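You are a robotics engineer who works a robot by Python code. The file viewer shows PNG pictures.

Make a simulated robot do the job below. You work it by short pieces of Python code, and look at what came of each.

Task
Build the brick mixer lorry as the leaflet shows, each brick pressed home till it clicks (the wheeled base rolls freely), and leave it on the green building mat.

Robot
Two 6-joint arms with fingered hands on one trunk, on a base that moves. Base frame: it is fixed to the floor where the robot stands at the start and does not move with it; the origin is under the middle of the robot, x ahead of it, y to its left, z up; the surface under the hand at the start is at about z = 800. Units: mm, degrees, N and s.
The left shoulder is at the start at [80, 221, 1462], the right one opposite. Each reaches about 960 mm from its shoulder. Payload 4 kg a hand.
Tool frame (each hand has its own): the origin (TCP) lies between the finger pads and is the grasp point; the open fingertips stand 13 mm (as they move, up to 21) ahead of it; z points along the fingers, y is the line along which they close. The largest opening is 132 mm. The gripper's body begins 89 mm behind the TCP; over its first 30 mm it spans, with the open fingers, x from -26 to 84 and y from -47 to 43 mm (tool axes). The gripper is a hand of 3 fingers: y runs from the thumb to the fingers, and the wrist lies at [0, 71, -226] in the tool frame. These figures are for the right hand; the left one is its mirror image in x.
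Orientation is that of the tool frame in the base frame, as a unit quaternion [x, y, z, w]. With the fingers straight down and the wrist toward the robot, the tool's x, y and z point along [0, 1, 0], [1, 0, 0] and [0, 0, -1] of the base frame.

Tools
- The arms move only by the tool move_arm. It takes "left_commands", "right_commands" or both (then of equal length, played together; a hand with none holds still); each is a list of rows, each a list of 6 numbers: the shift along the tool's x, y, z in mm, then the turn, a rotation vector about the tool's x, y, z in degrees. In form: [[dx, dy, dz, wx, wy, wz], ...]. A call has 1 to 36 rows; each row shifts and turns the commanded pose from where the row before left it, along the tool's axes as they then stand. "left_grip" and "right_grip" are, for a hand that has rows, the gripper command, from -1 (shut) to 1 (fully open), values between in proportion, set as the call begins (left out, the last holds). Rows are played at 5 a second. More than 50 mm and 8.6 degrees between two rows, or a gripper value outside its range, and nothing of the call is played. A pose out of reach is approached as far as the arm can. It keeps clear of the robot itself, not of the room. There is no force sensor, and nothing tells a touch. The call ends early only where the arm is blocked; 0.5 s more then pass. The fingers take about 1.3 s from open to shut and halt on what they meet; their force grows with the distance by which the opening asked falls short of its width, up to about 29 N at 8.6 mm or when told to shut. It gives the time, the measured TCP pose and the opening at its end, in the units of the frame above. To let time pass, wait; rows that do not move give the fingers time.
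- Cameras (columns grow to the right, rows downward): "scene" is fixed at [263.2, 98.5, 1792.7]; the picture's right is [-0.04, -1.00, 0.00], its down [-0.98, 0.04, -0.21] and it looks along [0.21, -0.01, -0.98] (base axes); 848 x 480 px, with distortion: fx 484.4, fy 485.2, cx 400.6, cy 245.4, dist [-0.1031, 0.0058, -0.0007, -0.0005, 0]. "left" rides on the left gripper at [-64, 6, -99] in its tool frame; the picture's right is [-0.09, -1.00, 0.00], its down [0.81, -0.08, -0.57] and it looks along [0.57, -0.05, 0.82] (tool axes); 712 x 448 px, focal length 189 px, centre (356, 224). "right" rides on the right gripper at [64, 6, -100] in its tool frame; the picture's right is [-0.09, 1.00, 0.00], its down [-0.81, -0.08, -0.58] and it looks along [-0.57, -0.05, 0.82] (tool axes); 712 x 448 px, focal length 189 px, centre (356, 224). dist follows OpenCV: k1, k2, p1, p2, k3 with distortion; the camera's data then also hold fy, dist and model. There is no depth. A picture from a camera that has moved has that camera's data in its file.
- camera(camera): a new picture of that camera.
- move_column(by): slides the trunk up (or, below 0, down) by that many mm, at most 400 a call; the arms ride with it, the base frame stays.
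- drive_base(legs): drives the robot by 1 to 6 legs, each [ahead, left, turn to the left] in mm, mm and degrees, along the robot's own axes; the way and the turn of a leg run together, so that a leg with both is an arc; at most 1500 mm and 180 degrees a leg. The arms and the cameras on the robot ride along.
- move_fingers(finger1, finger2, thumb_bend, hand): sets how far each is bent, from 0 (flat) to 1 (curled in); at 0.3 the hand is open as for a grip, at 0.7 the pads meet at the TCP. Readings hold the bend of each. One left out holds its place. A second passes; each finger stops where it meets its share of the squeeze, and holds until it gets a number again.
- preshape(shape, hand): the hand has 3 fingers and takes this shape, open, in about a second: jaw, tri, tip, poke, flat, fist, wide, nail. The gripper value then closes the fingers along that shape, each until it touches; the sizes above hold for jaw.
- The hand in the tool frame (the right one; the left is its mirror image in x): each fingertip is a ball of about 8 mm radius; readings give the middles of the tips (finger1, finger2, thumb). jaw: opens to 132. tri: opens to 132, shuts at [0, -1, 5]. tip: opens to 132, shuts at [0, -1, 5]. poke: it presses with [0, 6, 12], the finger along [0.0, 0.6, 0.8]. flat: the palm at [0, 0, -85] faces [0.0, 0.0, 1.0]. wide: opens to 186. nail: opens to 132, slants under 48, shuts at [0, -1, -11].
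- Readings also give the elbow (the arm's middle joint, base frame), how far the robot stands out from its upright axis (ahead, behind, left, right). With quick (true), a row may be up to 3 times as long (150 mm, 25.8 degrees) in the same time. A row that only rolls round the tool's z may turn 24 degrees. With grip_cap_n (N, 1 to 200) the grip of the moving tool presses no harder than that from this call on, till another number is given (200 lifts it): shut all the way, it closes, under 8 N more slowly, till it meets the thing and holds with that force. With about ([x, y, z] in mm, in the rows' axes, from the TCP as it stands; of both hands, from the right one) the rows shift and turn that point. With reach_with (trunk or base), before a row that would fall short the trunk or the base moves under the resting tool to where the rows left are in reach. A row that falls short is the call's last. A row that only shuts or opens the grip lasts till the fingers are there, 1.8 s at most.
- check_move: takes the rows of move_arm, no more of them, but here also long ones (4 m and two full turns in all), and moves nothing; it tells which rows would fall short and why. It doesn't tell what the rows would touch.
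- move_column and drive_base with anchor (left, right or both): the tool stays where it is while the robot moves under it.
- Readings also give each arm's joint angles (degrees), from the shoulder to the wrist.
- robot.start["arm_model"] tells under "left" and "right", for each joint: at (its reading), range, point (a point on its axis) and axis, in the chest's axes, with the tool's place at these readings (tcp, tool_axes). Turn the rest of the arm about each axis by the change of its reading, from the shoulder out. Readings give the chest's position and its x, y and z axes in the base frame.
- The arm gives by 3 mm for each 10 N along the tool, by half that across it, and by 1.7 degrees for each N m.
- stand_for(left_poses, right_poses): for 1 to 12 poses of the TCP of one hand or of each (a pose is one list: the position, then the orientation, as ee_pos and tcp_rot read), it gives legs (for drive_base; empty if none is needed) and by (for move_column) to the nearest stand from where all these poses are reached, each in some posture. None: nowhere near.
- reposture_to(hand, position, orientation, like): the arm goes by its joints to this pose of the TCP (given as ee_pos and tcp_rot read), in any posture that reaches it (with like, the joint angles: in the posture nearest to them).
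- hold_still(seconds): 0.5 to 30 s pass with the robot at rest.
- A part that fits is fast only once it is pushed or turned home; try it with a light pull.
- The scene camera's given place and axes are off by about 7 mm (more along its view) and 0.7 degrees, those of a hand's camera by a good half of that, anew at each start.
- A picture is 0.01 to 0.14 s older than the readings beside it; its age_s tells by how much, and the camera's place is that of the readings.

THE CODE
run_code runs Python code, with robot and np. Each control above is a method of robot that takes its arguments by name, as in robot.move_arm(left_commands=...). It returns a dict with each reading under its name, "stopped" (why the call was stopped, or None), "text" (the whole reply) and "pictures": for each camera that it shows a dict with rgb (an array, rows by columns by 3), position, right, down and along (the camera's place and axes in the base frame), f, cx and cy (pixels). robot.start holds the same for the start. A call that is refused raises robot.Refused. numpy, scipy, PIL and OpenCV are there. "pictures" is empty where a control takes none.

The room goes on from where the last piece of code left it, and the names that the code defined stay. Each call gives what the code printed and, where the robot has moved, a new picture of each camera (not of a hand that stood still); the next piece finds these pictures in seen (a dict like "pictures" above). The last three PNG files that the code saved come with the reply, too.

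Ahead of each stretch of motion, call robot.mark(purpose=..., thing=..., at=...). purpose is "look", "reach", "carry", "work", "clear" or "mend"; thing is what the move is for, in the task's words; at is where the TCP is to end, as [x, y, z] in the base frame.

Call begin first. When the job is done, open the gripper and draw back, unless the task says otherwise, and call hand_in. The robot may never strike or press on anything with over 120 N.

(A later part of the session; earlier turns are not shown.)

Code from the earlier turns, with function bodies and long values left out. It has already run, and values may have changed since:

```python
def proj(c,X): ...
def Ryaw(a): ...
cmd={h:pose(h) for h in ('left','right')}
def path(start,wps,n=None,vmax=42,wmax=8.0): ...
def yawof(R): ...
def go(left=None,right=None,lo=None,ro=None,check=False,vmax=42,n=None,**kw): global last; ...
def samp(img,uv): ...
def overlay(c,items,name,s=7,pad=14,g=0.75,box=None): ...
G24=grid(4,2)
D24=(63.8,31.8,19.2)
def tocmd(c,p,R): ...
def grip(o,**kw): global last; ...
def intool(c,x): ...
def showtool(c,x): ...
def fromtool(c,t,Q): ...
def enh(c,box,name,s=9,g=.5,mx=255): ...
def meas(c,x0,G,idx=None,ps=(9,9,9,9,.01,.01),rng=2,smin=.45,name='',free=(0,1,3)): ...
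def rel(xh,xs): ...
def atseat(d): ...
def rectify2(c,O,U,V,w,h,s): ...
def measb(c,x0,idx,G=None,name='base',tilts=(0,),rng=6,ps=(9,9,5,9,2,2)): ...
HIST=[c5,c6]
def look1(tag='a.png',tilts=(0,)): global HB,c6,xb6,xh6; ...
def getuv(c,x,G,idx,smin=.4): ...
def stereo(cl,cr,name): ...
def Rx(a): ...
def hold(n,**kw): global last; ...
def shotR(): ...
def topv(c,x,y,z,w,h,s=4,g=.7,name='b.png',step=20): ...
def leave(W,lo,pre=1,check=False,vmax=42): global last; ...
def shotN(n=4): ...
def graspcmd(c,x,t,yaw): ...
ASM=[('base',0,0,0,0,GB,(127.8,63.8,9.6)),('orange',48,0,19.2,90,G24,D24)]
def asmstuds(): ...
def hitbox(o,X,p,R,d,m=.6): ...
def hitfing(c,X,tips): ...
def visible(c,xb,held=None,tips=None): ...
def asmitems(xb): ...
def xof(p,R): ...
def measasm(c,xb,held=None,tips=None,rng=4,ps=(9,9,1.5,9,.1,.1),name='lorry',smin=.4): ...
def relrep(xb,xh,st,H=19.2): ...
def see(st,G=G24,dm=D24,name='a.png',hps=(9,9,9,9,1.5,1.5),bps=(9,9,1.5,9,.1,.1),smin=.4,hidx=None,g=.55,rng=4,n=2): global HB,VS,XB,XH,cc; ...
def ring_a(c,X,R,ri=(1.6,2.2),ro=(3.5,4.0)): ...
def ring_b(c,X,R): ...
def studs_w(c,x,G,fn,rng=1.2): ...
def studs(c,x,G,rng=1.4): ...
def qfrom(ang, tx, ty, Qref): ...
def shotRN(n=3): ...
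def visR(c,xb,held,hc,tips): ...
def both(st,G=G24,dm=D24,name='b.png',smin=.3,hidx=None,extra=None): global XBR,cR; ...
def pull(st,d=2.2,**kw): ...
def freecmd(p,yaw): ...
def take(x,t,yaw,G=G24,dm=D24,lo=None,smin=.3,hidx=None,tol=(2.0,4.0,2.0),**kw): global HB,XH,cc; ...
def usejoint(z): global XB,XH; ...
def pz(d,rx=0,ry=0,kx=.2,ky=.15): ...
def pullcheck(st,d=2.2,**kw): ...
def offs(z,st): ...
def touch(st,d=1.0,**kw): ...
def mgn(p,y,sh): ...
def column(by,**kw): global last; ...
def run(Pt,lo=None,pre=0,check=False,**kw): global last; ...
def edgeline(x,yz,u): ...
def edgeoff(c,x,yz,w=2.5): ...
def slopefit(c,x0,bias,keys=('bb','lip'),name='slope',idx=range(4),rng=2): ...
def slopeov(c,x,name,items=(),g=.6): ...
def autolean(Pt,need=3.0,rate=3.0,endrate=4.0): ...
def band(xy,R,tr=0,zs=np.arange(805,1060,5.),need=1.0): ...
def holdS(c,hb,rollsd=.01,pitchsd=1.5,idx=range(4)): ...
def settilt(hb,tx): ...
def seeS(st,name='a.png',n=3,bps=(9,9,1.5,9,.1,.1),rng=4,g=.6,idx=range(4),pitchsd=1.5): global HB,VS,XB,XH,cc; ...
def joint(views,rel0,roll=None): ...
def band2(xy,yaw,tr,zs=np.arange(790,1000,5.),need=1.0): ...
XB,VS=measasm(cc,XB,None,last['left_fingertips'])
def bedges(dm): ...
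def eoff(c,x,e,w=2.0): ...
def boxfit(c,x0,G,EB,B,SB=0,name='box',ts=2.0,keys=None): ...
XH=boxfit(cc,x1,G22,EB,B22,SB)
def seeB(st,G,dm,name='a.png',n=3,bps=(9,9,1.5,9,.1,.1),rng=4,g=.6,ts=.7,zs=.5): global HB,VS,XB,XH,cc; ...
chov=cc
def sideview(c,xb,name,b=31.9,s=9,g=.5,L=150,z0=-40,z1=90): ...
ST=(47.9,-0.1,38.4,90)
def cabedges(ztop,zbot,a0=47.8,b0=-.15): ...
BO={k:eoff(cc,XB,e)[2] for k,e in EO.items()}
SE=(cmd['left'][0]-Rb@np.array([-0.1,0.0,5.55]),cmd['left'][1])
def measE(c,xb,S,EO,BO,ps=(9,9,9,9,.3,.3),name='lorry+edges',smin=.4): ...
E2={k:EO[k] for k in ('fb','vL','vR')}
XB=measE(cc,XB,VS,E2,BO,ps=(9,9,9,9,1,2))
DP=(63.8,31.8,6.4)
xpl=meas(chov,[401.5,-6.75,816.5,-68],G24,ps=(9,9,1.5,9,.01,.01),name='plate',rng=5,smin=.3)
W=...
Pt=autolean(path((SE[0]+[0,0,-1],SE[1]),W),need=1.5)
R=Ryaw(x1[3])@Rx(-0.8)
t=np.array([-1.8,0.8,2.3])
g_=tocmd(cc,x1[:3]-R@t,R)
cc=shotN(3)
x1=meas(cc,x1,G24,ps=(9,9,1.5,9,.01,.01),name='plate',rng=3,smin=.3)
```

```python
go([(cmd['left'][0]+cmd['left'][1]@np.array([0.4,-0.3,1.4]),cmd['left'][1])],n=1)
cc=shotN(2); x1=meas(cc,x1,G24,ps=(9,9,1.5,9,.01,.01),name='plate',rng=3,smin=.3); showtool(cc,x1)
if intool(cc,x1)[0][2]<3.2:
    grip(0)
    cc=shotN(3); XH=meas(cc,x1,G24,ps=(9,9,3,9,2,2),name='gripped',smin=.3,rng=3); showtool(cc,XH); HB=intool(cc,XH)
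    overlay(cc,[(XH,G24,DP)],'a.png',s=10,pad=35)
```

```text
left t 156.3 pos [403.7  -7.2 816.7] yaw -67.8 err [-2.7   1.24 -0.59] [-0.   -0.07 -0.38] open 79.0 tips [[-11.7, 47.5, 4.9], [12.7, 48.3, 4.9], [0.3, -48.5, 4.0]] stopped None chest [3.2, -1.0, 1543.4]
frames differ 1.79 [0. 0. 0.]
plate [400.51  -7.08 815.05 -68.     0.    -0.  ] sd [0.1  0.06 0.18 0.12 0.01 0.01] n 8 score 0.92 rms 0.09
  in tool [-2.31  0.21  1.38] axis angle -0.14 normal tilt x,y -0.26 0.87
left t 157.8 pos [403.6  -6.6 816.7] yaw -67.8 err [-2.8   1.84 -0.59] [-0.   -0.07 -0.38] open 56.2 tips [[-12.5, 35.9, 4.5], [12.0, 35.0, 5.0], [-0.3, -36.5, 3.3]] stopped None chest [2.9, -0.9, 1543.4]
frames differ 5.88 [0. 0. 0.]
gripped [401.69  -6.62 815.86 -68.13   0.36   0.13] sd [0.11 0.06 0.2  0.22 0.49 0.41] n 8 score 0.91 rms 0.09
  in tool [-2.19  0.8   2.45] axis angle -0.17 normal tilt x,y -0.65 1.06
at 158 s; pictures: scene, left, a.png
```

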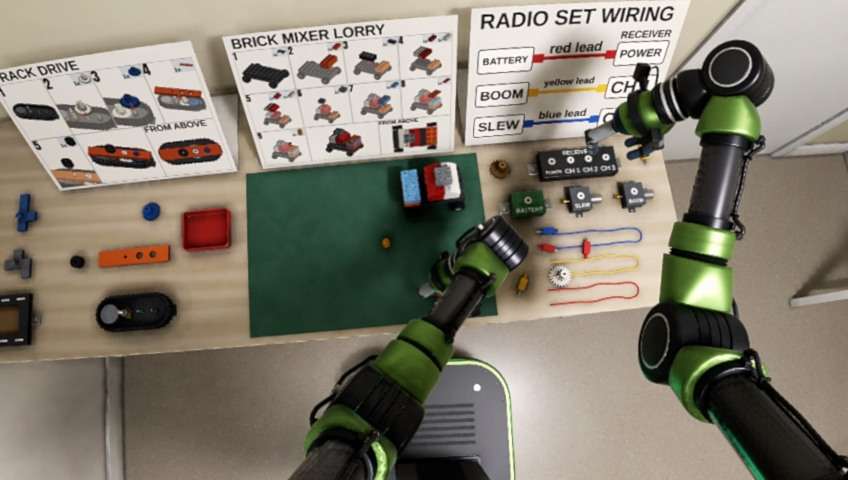

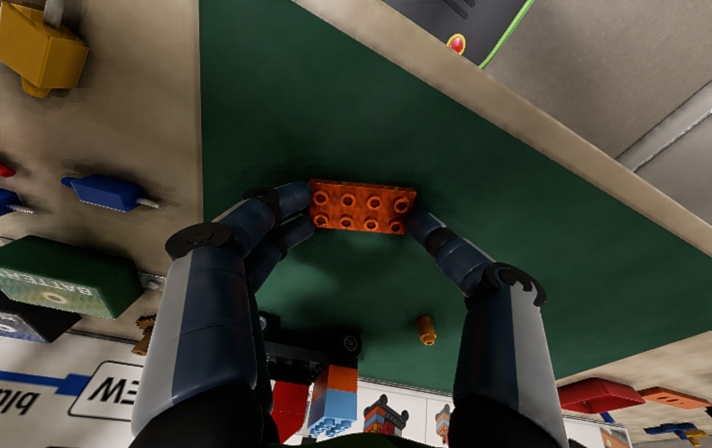

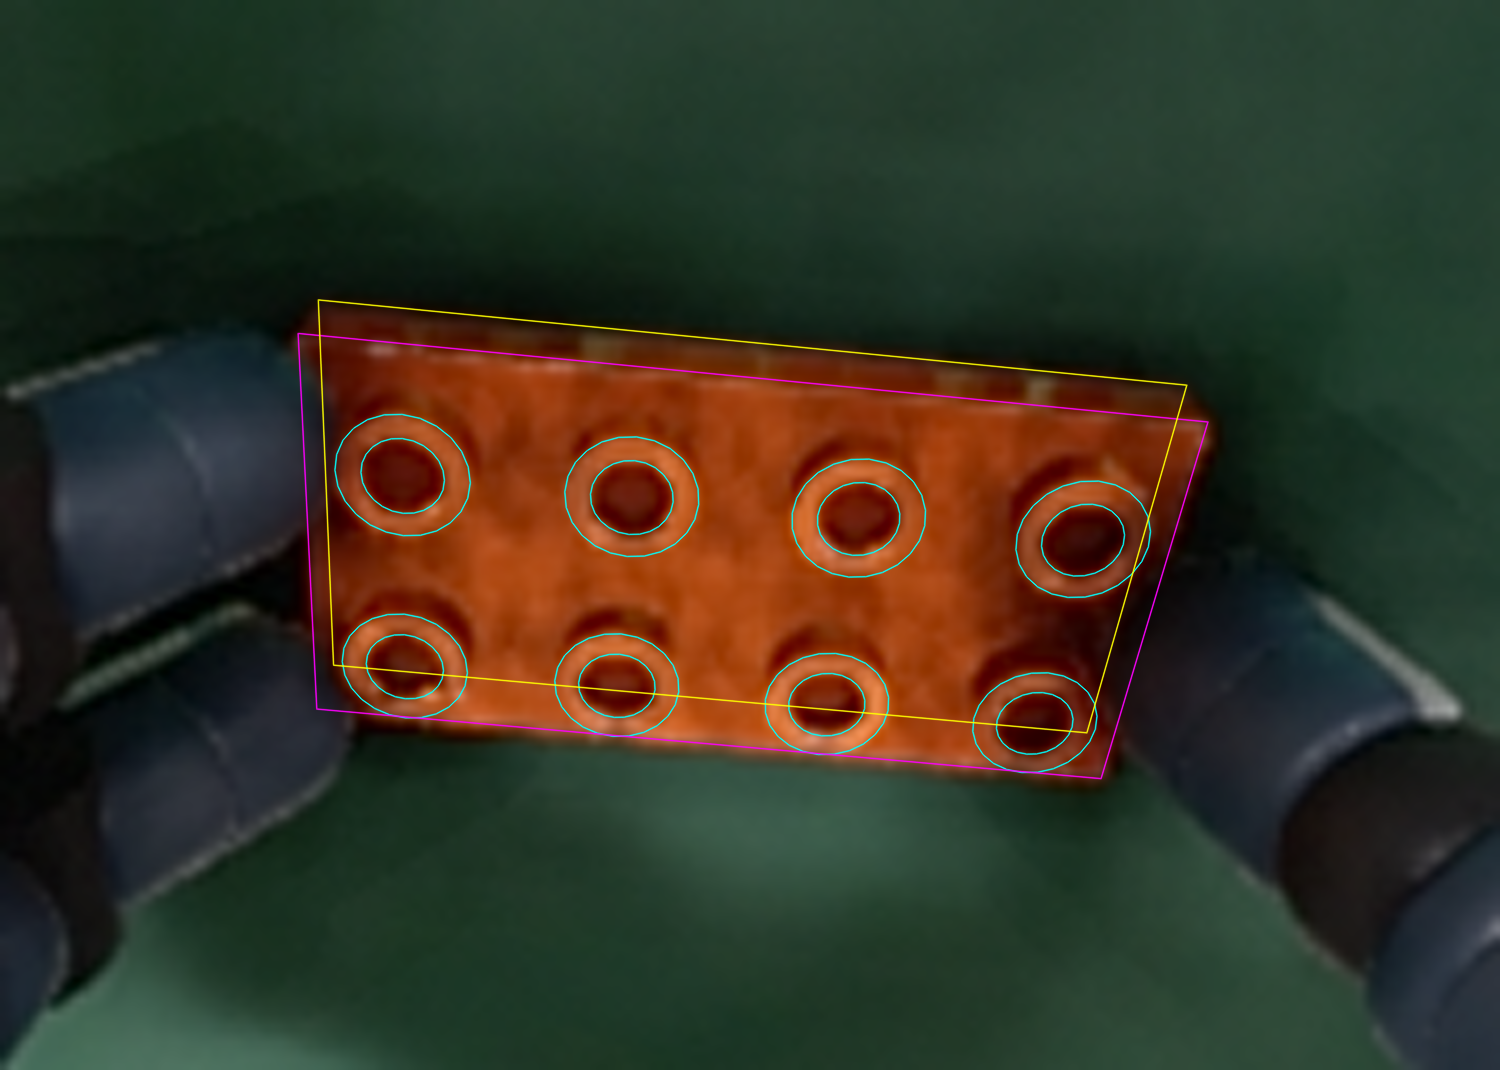

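```python
robot.mark(purpose='carry',thing='orange plate',at=[597,61,888])
p0,R0=cmd['left']
go([(p0+[0,0,8],R0)],n=2)
cc=shotN(3); XH=meas(cc,fromtool(cc,*HB),G24,ps=(9,9,9,9,2,2),name='held',smin=.3,rng=3,free=(0,1,2,3)); showtool(cc,XH); HB=intool(cc,XH)
overlay(cc,[(XH,G24,DP)],'a.png',s=10,pad=35)
```

```text
left t 158.8 pos [402.1  -7.  823.5] yaw -67.8 err [-4.3   1.44 -1.79] [-0.   -0.07 -0.38] open 40.9 tips [[-11.8, 27.9, 4.5], [12.7, 28.0, 4.6], [0.8, -26.9, 2.8]] stopped None chest [3.0, -0.9, 1543.4]
frames differ 5.66 [0. 0. 0.]
held [401.31  -7.58 815.62 -68.65   1.57   1.22] sd [0.14 0.09 0.27 0.33 0.79 0.66] n 7 score 0.69 rms 0.19
  in tool [-1.7  -0.48  9.08] axis angle -0.76 normal tilt x,y -1.86 2.20
at 159 s; pictures: scene, left, a.png
```

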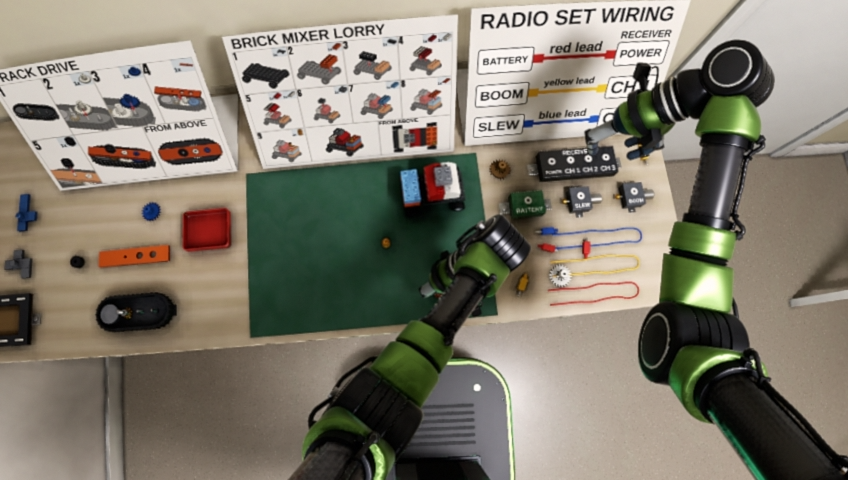

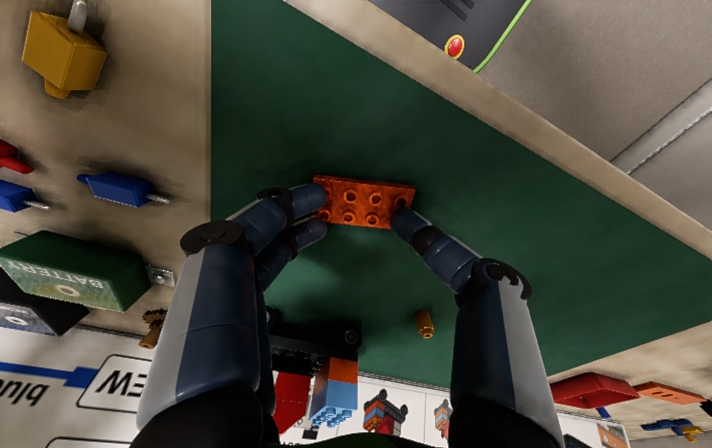

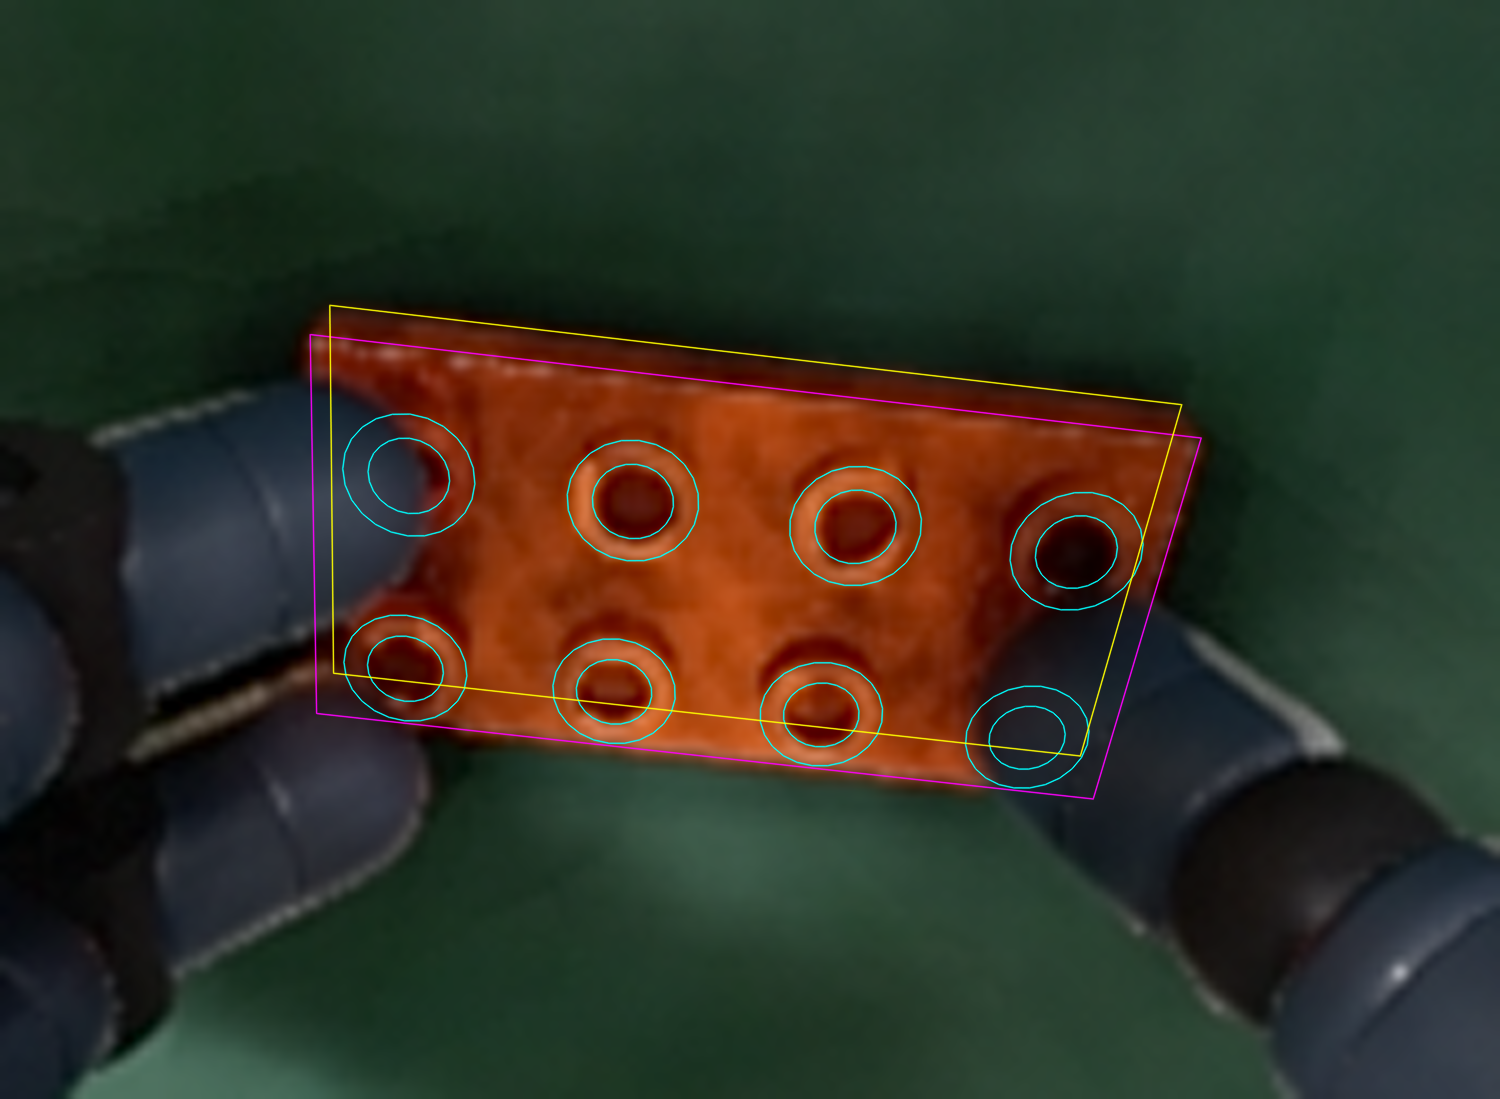

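```python
robot.mark(purpose='mend',thing='orange plate',at=[402,-7,816])
grip(74)
cc=shotN(2); x1=meas(cc,np.r_[XH[:4]],G24,ps=(9,9,1.5,9,.01,.01),name='plate',rng=3,smin=.3); showtool(cc,x1)
R=Ryaw(x1[3])@Rx(-1.0); t=np.array([-1.8,0.5,0.4])
g_=tocmd(cc,x1[:3]-R@t,R); print(g_[0],p0)
go([g_],n=3)
cc=shotN(3); x1=meas(cc,x1,G24,ps=(9,9,1.5,9,.01,.01),name='plate',rng=3,smin=.3); showtool(cc,x1)
overlay(cc,[(x1,G24,DP)],'a.png',s=10,pad=35)
```

```text
left t 159.8 pos [402.2  -6.9 823.3] yaw -67.8 err [-4.2   1.54 -1.99] [-0.   -0.07 -0.38] open 73.3 tips [[-11.6, 44.6, 4.6], [10.9, 44.9, 5.6], [0.5, -45.1, 3.8]] stopped None chest [3.1, -0.9, 1543.4]
frames differ 6.03 [0. 0. 0.]
plate [401.46  -7.37 815.56 -69.26   0.     0.  ] sd [0.11 0.06 0.2  0.12 0.01 0.01] n 8 score 0.90 rms 0.10
  in tool [-1.63 -0.52  8.96] axis angle -1.40 normal tilt x,y -0.27 0.99
[406.21  -7.62 816.73] [406.4   -8.44 817.29]
left t 161.3 pos [403.   -6.6 817. ] yaw -68.8 err [-3.21  1.02  0.27] [0.14 0.22 0.08] open 73.3 tips [[-11.6, 44.6, 4.6], [10.9, 44.9, 5.6], [0.5, -45.1, 3.8]] stopped None chest [3.0, -1.0, 1543.4]
frames differ 2.91 [0. 0. 0.]
plate [402.22  -7.93 814.86 -69.35   0.    -0.  ] sd [0.1  0.06 0.17 0.11 0.01 0.01] n 8 score 0.91 rms 0.06
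  in tool [-1.77 -0.06  1.11] axis angle -0.39 normal tilt x,y -0.23 0.78
at 161 s; pictures: scene, left, a.png
```

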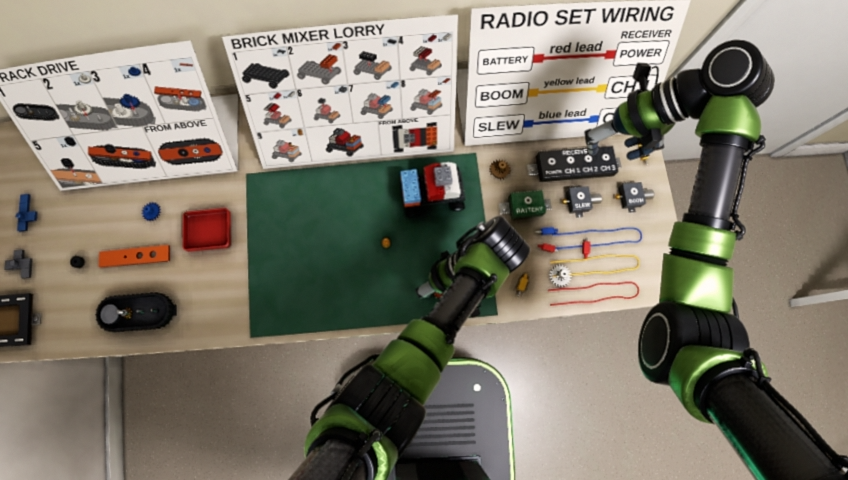

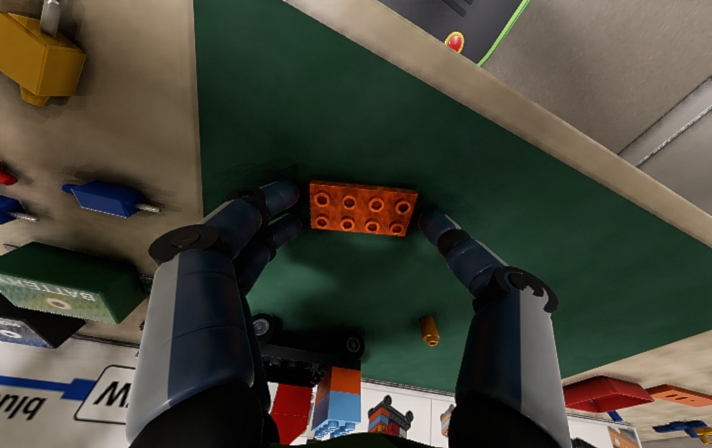

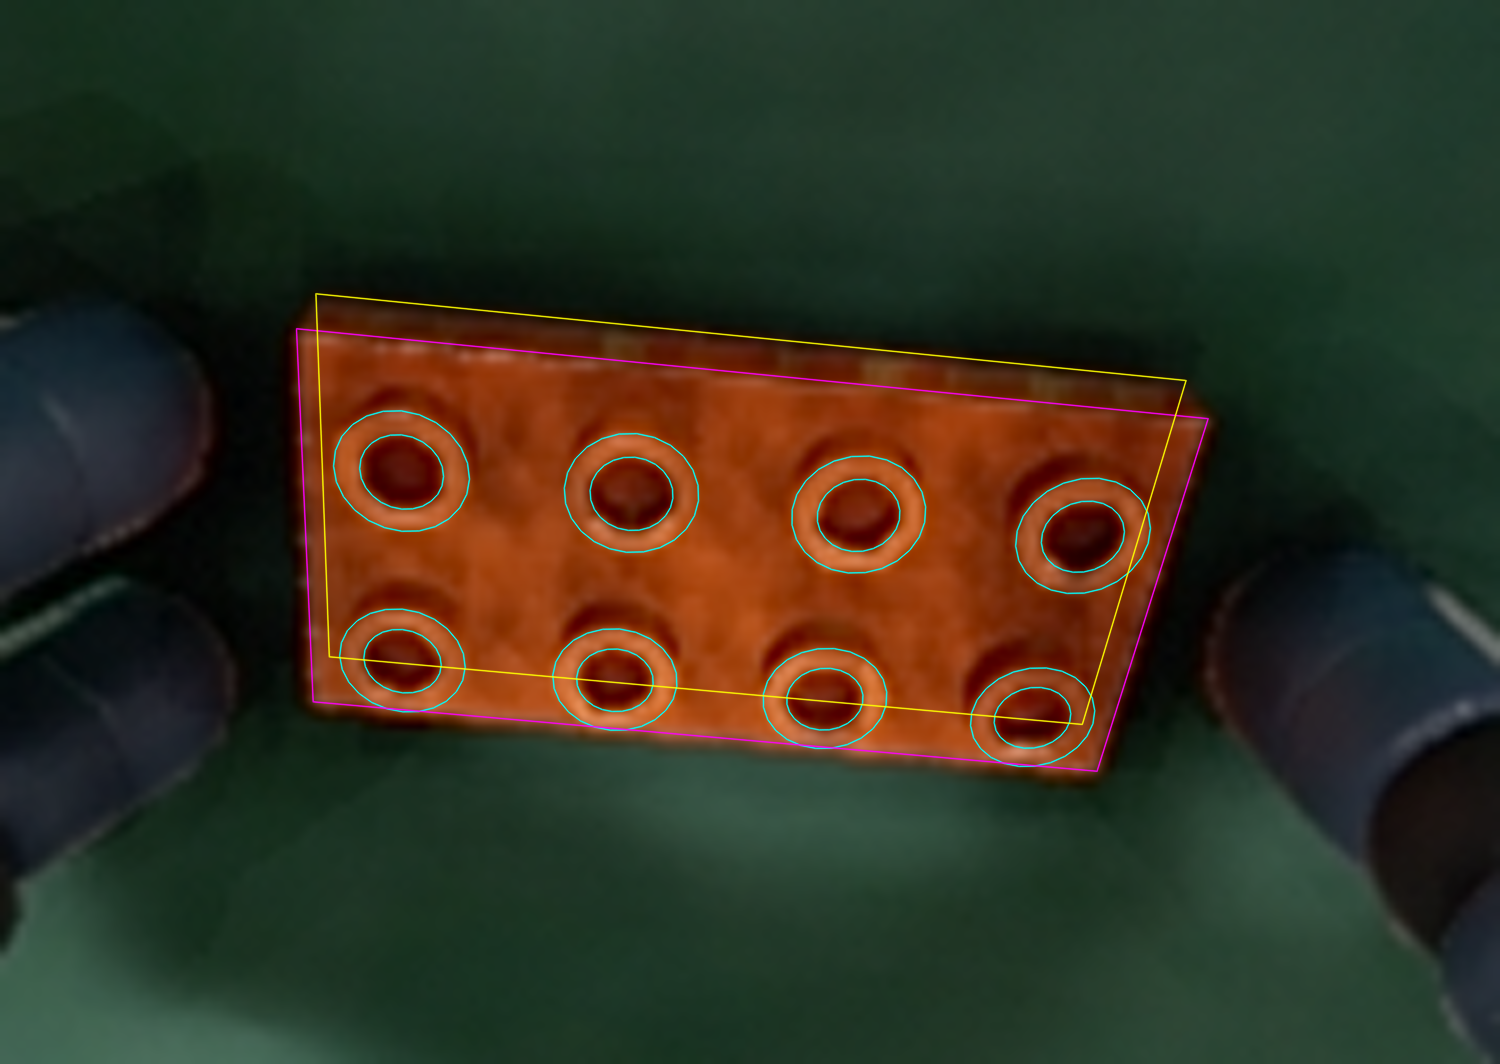

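```python
go([(cmd['left'][0]+[0,0,-1.0],cmd['left'][1])],n=1)
cc=shotN(3); x1=meas(cc,x1,G24,ps=(9,9,1.5,9,.01,.01),name='plate',rng=3,smin=.3); showtool(cc,x1)
grip(0,grip_cap_n=6)
cc=shotN(3); XH=meas(cc,x1,G24,ps=(9,9,3,9,2,2),name='gripped',smin=.3,rng=3); showtool(cc,XH); HB=intool(cc,XH)
overlay(cc,[(XH,G24,DP)],'a.png',s=10,pad=35)
```

```text
left t 161.7 pos [402.2  -5.7 815.9] yaw -68.8 err [-4.01  1.92  0.17] [0.27 0.13 0.08] open 73.2 tips [[-11.6, 44.6, 4.6], [10.9, 44.9, 5.6], [0.5, -45.1, 3.8]] stopped None chest [2.8, -1.0, 1543.5]
frames differ 3.13 [0. 0. 0.]
plate [401.01  -7.31 815.2  -69.37   0.    -0.  ] sd [0.1  0.06 0.17 0.12 0.01 0.01] n 8 score 0.91 rms 0.10
  in tool [-2.14  0.61  0.87] axis angle -0.46 normal tilt x,y -0.16 0.60
left t 162.8 pos [403.4  -4.  815.4] yaw -68.9 err [-2.81  3.62 -0.33] [ 0.48  0.28 -0.03] open 59.4 tips [[-11.9, 34.5, 5.2], [11.9, 35.0, 4.5], [0.4, -42.0, 3.7]] stopped None chest [2.7, -0.8, 1543.4]
frames differ 4.65 [0. 0. 0.]
gripped [399.68  -3.97 815.25 -68.92   0.05  -0.09] sd [0.11 0.07 0.19 0.22 0.44 0.38] n 8 score 0.91 rms 0.08
  in tool [-2.56 -3.    0.59] axis angle 0.05 normal tilt x,y -0.32 0.37
at 163 s; pictures: scene, left, a.png
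```

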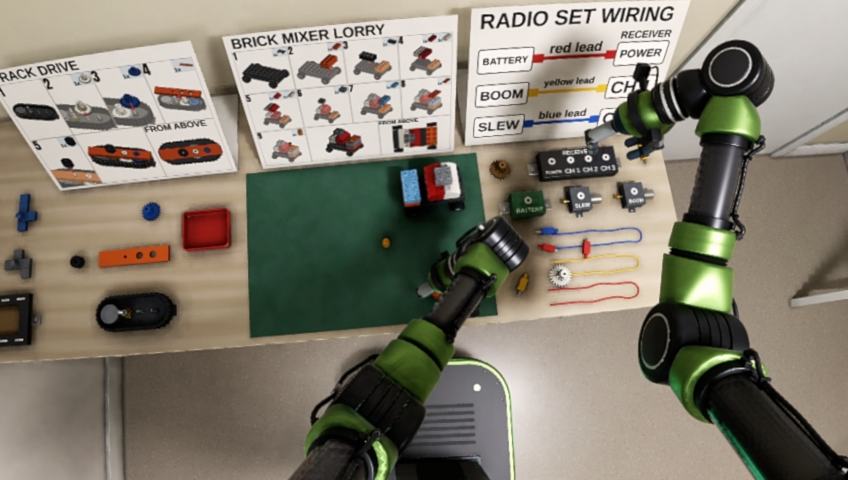

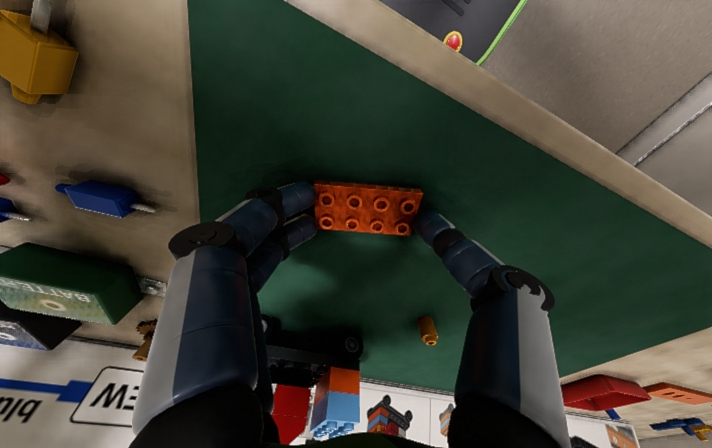

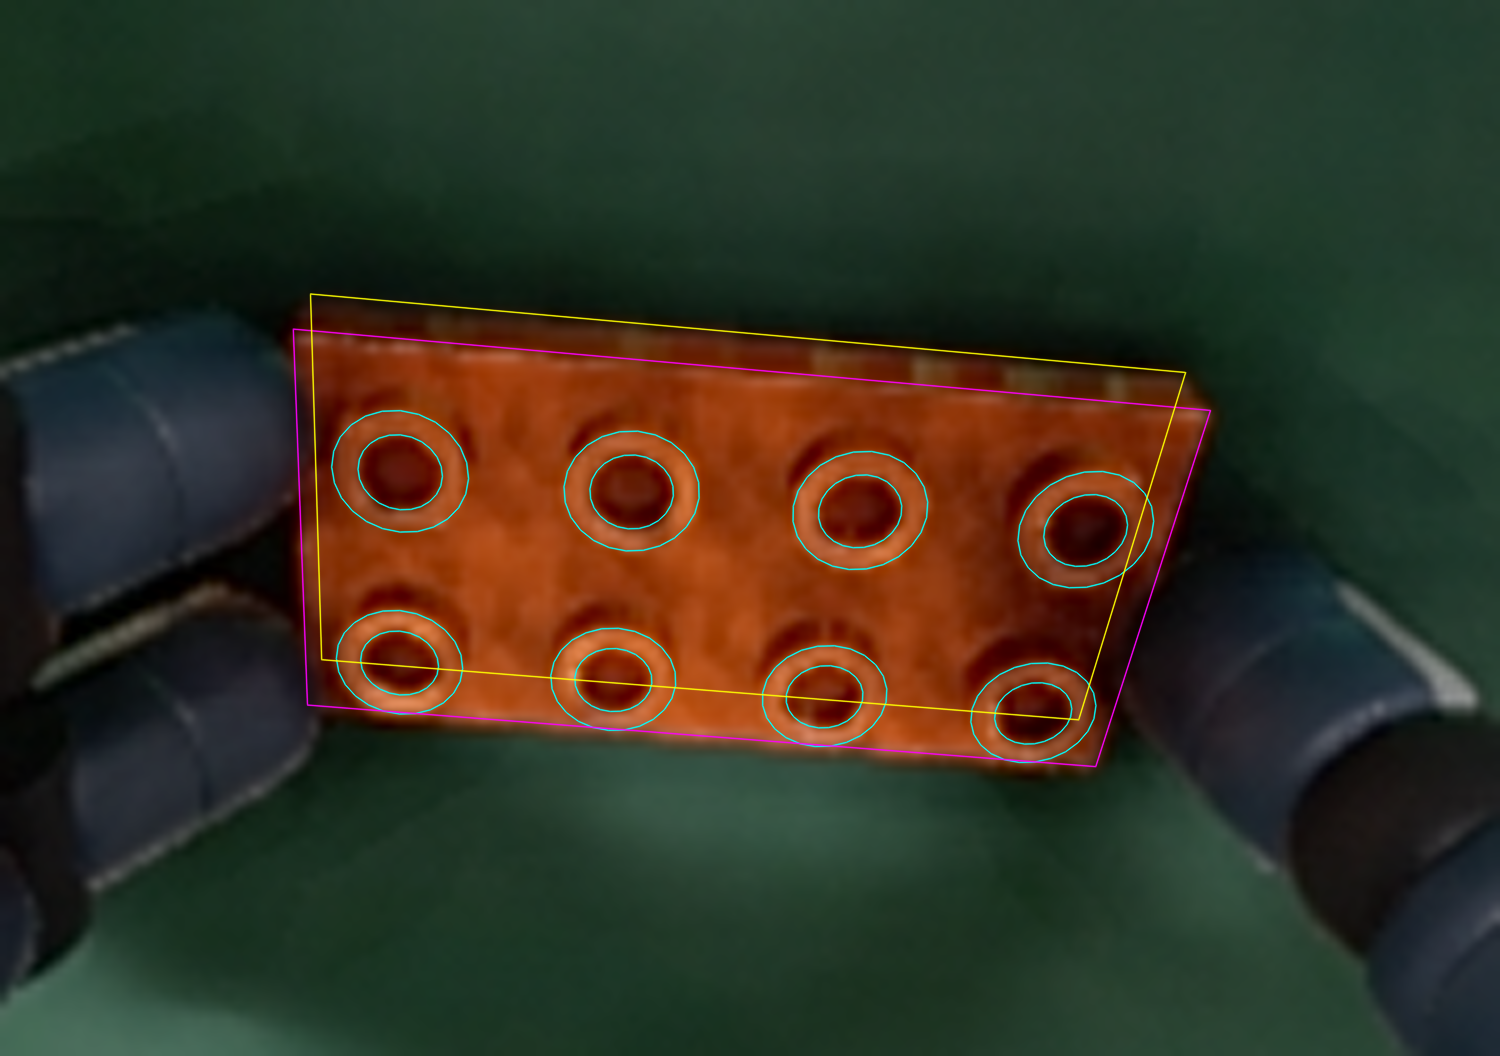

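```python
robot.mark(purpose='carry',thing='orange plate',at=[597,61,887])
p0,R0=cmd['left']
go([(p0+[0,0,9],R0)],n=2)
cc=shotN(3); XH=meas(cc,fromtool(cc,*HB),G24,ps=(9,9,9,9,2,2),name='held',smin=.3,rng=4,free=(0,1,2,3)); showtool(cc,XH); HB=intool(cc,XH)
overlay(cc,[(XH,G24,DP)],'a.png',s=10,pad=35)
```

```text
left t 163.8 pos [403.2  -5.7 823.3] yaw -69.5 err [-3.01  1.92 -1.43] [ 0.11 -0.26 -0.61] open 43.4 tips [[-11.3, 27.3, 4.5], [12.1, 25.9, 5.3], [0.4, -32.2, 4.4]] stopped None chest [2.9, -1.0, 1543.4]
frames differ 0.87 [0. 0. 0.]
held [400.75  -4.45 815.31 -70.65   0.8   -0.82] sd [0.16 0.08 0.3  0.25 0.61 0.47] n 8 score 0.73 rms 0.23
  in tool [-2.29 -3.01  7.79] axis angle -1.28 normal tilt x,y -0.66 0.02
at 164 s; pictures: scene, left, a.png
```

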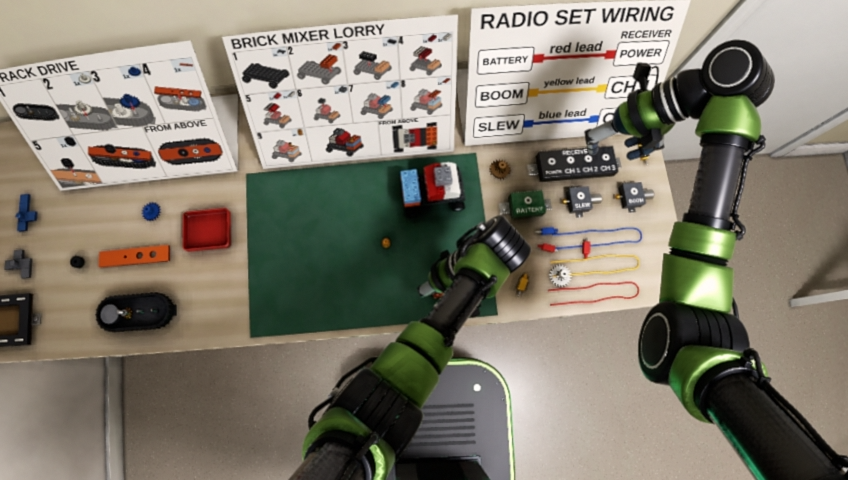

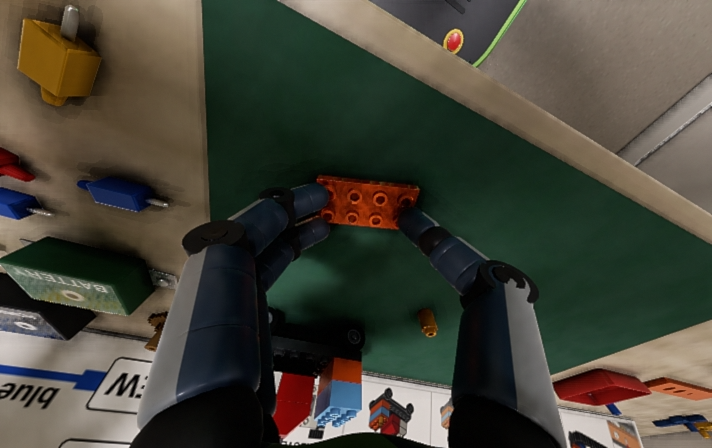

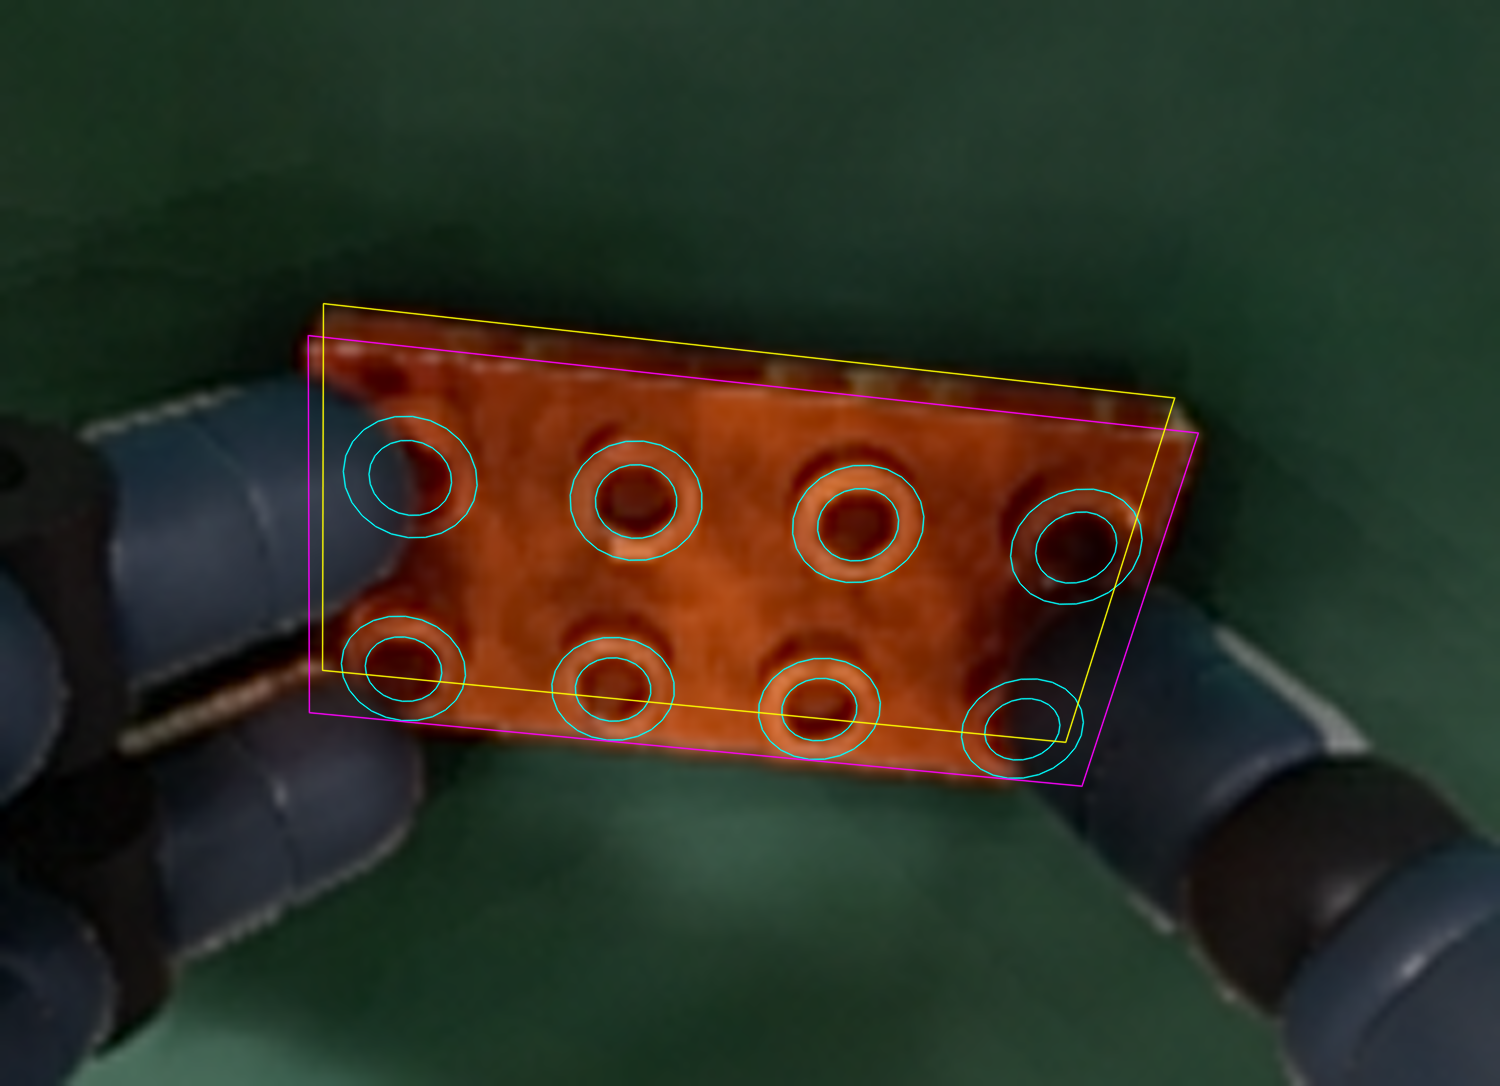

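```python
cP=shotN(6)
topv(cP,395,-30,804.5,170,150,s=8,g=.6,name='a.png',step=10)
enh(cP,(150,0,420,130),'b.png',s=5,g=.6)
topv(chov,395,-30,804.5,170,150,s=8,g=.6,name='c.png',step=10)
print(cP['position'],chov['position'])
```

```text
frames differ 0.96 [0. 0. 0.]
[346.96 -35.51 919.31] [409.1  -22.97 953.27]
at 164 s; pictures: a.png, b.png, c.png
```

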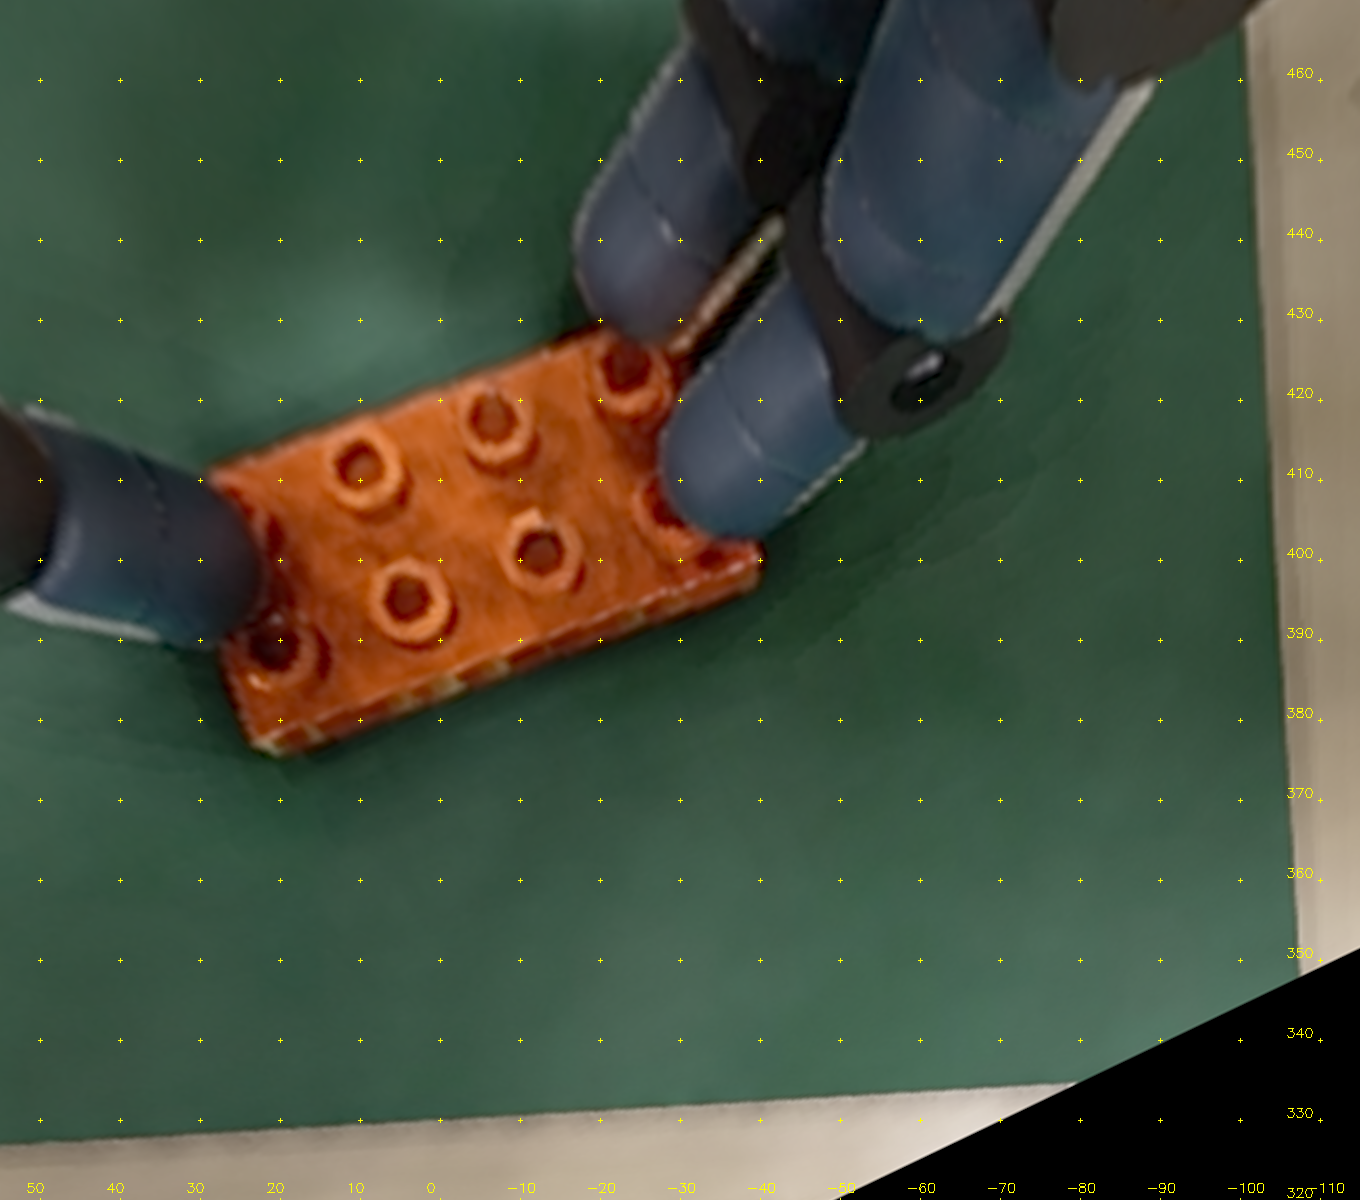

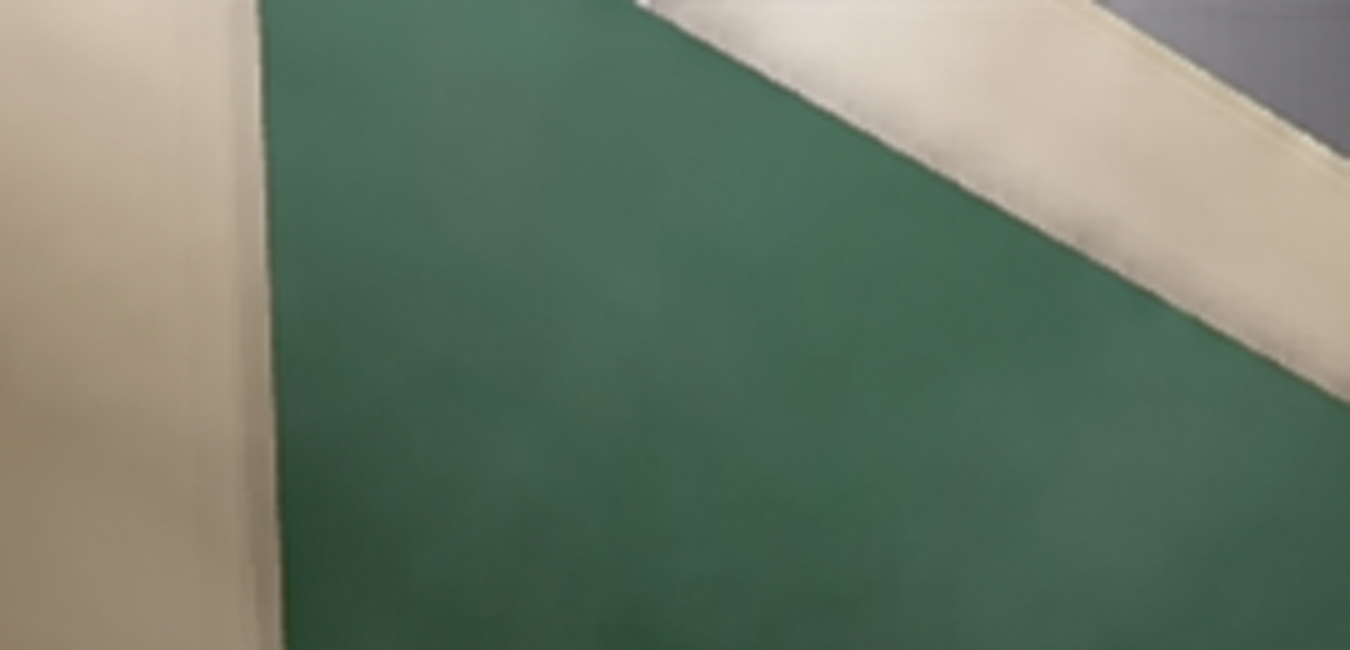

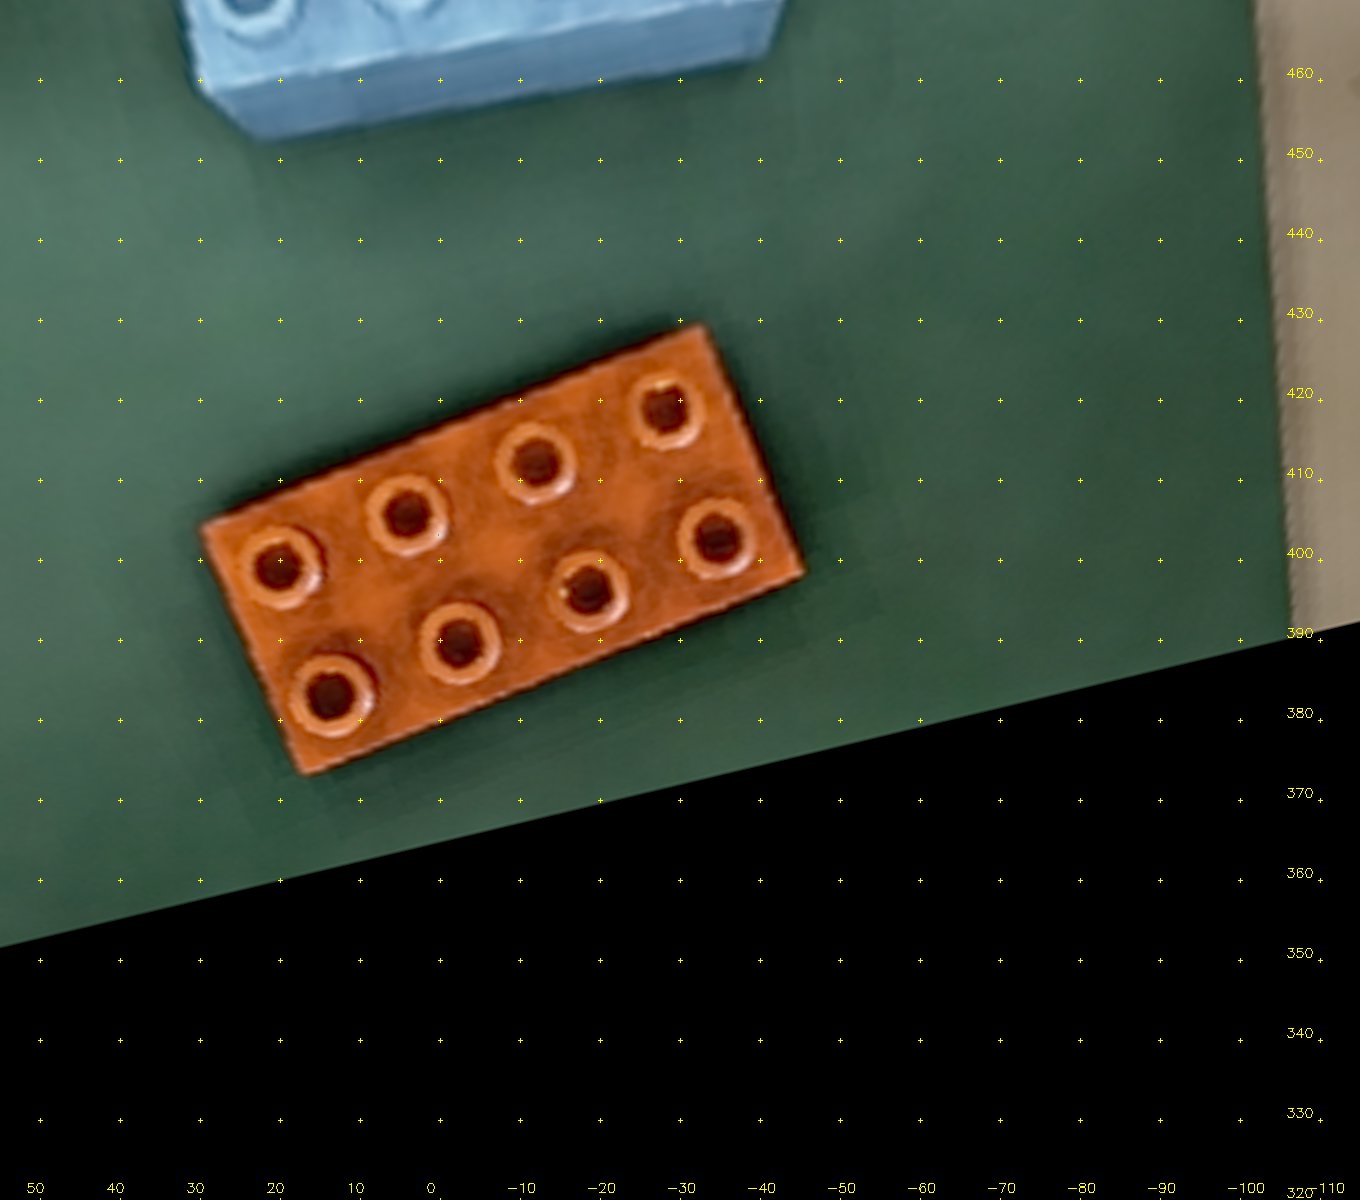

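```python
def edgeline_fit(c,xguess,ys,z=803,w=14):
    pts=[]
    for y in ys:
        x0=xguess(y); xs_=np.arange(x0-w,x0+w,.1)
        X=np.c_[xs_,np.full(len(xs_),y),np.full(len(xs_),z)]
        uv=proj(c,X)
        if uv.min()<3 or uv[:,0].max()>708 or uv[:,1].max()>444: continue
        pr=np.mean([np.c_[[samp(c['rgb'][...,k].astype(float),proj(c,X+[0,dy,0])) for k in range(3)]].T for dy in np.arange(-4,4.1,1)],0)
        px=np.linalg.norm(uv[-1]-uv[0])/len(xs_); k=max(2,int(.8/px))
        g=np.linalg.norm(pr[2*k:]-pr[:-2*k],axis=1); wt=np.clip(g-.6*g.max(),0,None); pts.append((y,(wt@xs_[k:-k])/wt.sum(),g.max()))
    return np.array(pts)
views=[('P',cP)]+[(i,HIST[i]) for i in range(len(HIST)-14,len(HIST))]
for nm,c in views:
    m=edgeline_fit(c,lambda y:330-.055*y,[20,50,80,110],w=9); t=edgeline_fit(c,lambda y:304-.055*y,[20,50,80,110],w=11)
    print(nm,np.round(c['position']),'mat',m[:,1].round(1) if len(m) else None,'table',t[:,1].round(1) if len(t) else None)
```

```text
P [347. -36. 919.] mat [328.6 326.8 325.  323.3] table [305.8 296.3 310.3 308.6]
30 [592.  44. 988.] mat None table None
31 [594.  45. 981.] mat None table None
32 [592.  44. 985.] mat None table None
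33 [ 593.   60. 1026.] mat [326.3 324.6] table [312.9 311.4]
34 [ 595.   60. 1019.] mat [324.1 322.4] table [311.7 310.1]
35 [ 595.   62. 1013.] mat [325.1 323.4] table [312.6 311. ]
36 [ 596.   61. 1009.] mat [324.7 323. ] table [312.4 310.8]
37 [ 596.   63. 1012.] mat [324.8 323. ] table [312.4 310.8]
38 [ 586.  118. 1009.] mat [325.8 324.1 322.3 320.6] table [312.9 311.3 309.7]
39 [585. 123. 977.] mat [323.5 321.7 320. ] table [311.4]
40 [585. 121. 975.] mat [325.8 324. ] table [313.1]
41 [586. 123. 973.] mat [323.8 322.1] table [311.6]
42 [586. 121. 968.] mat [324.7 323.1] table [312.8]
43 [584. 123. 971.] mat [325.5 323.8] table [313.]
at 164 s; pictures: none, as the robot has not moved
```

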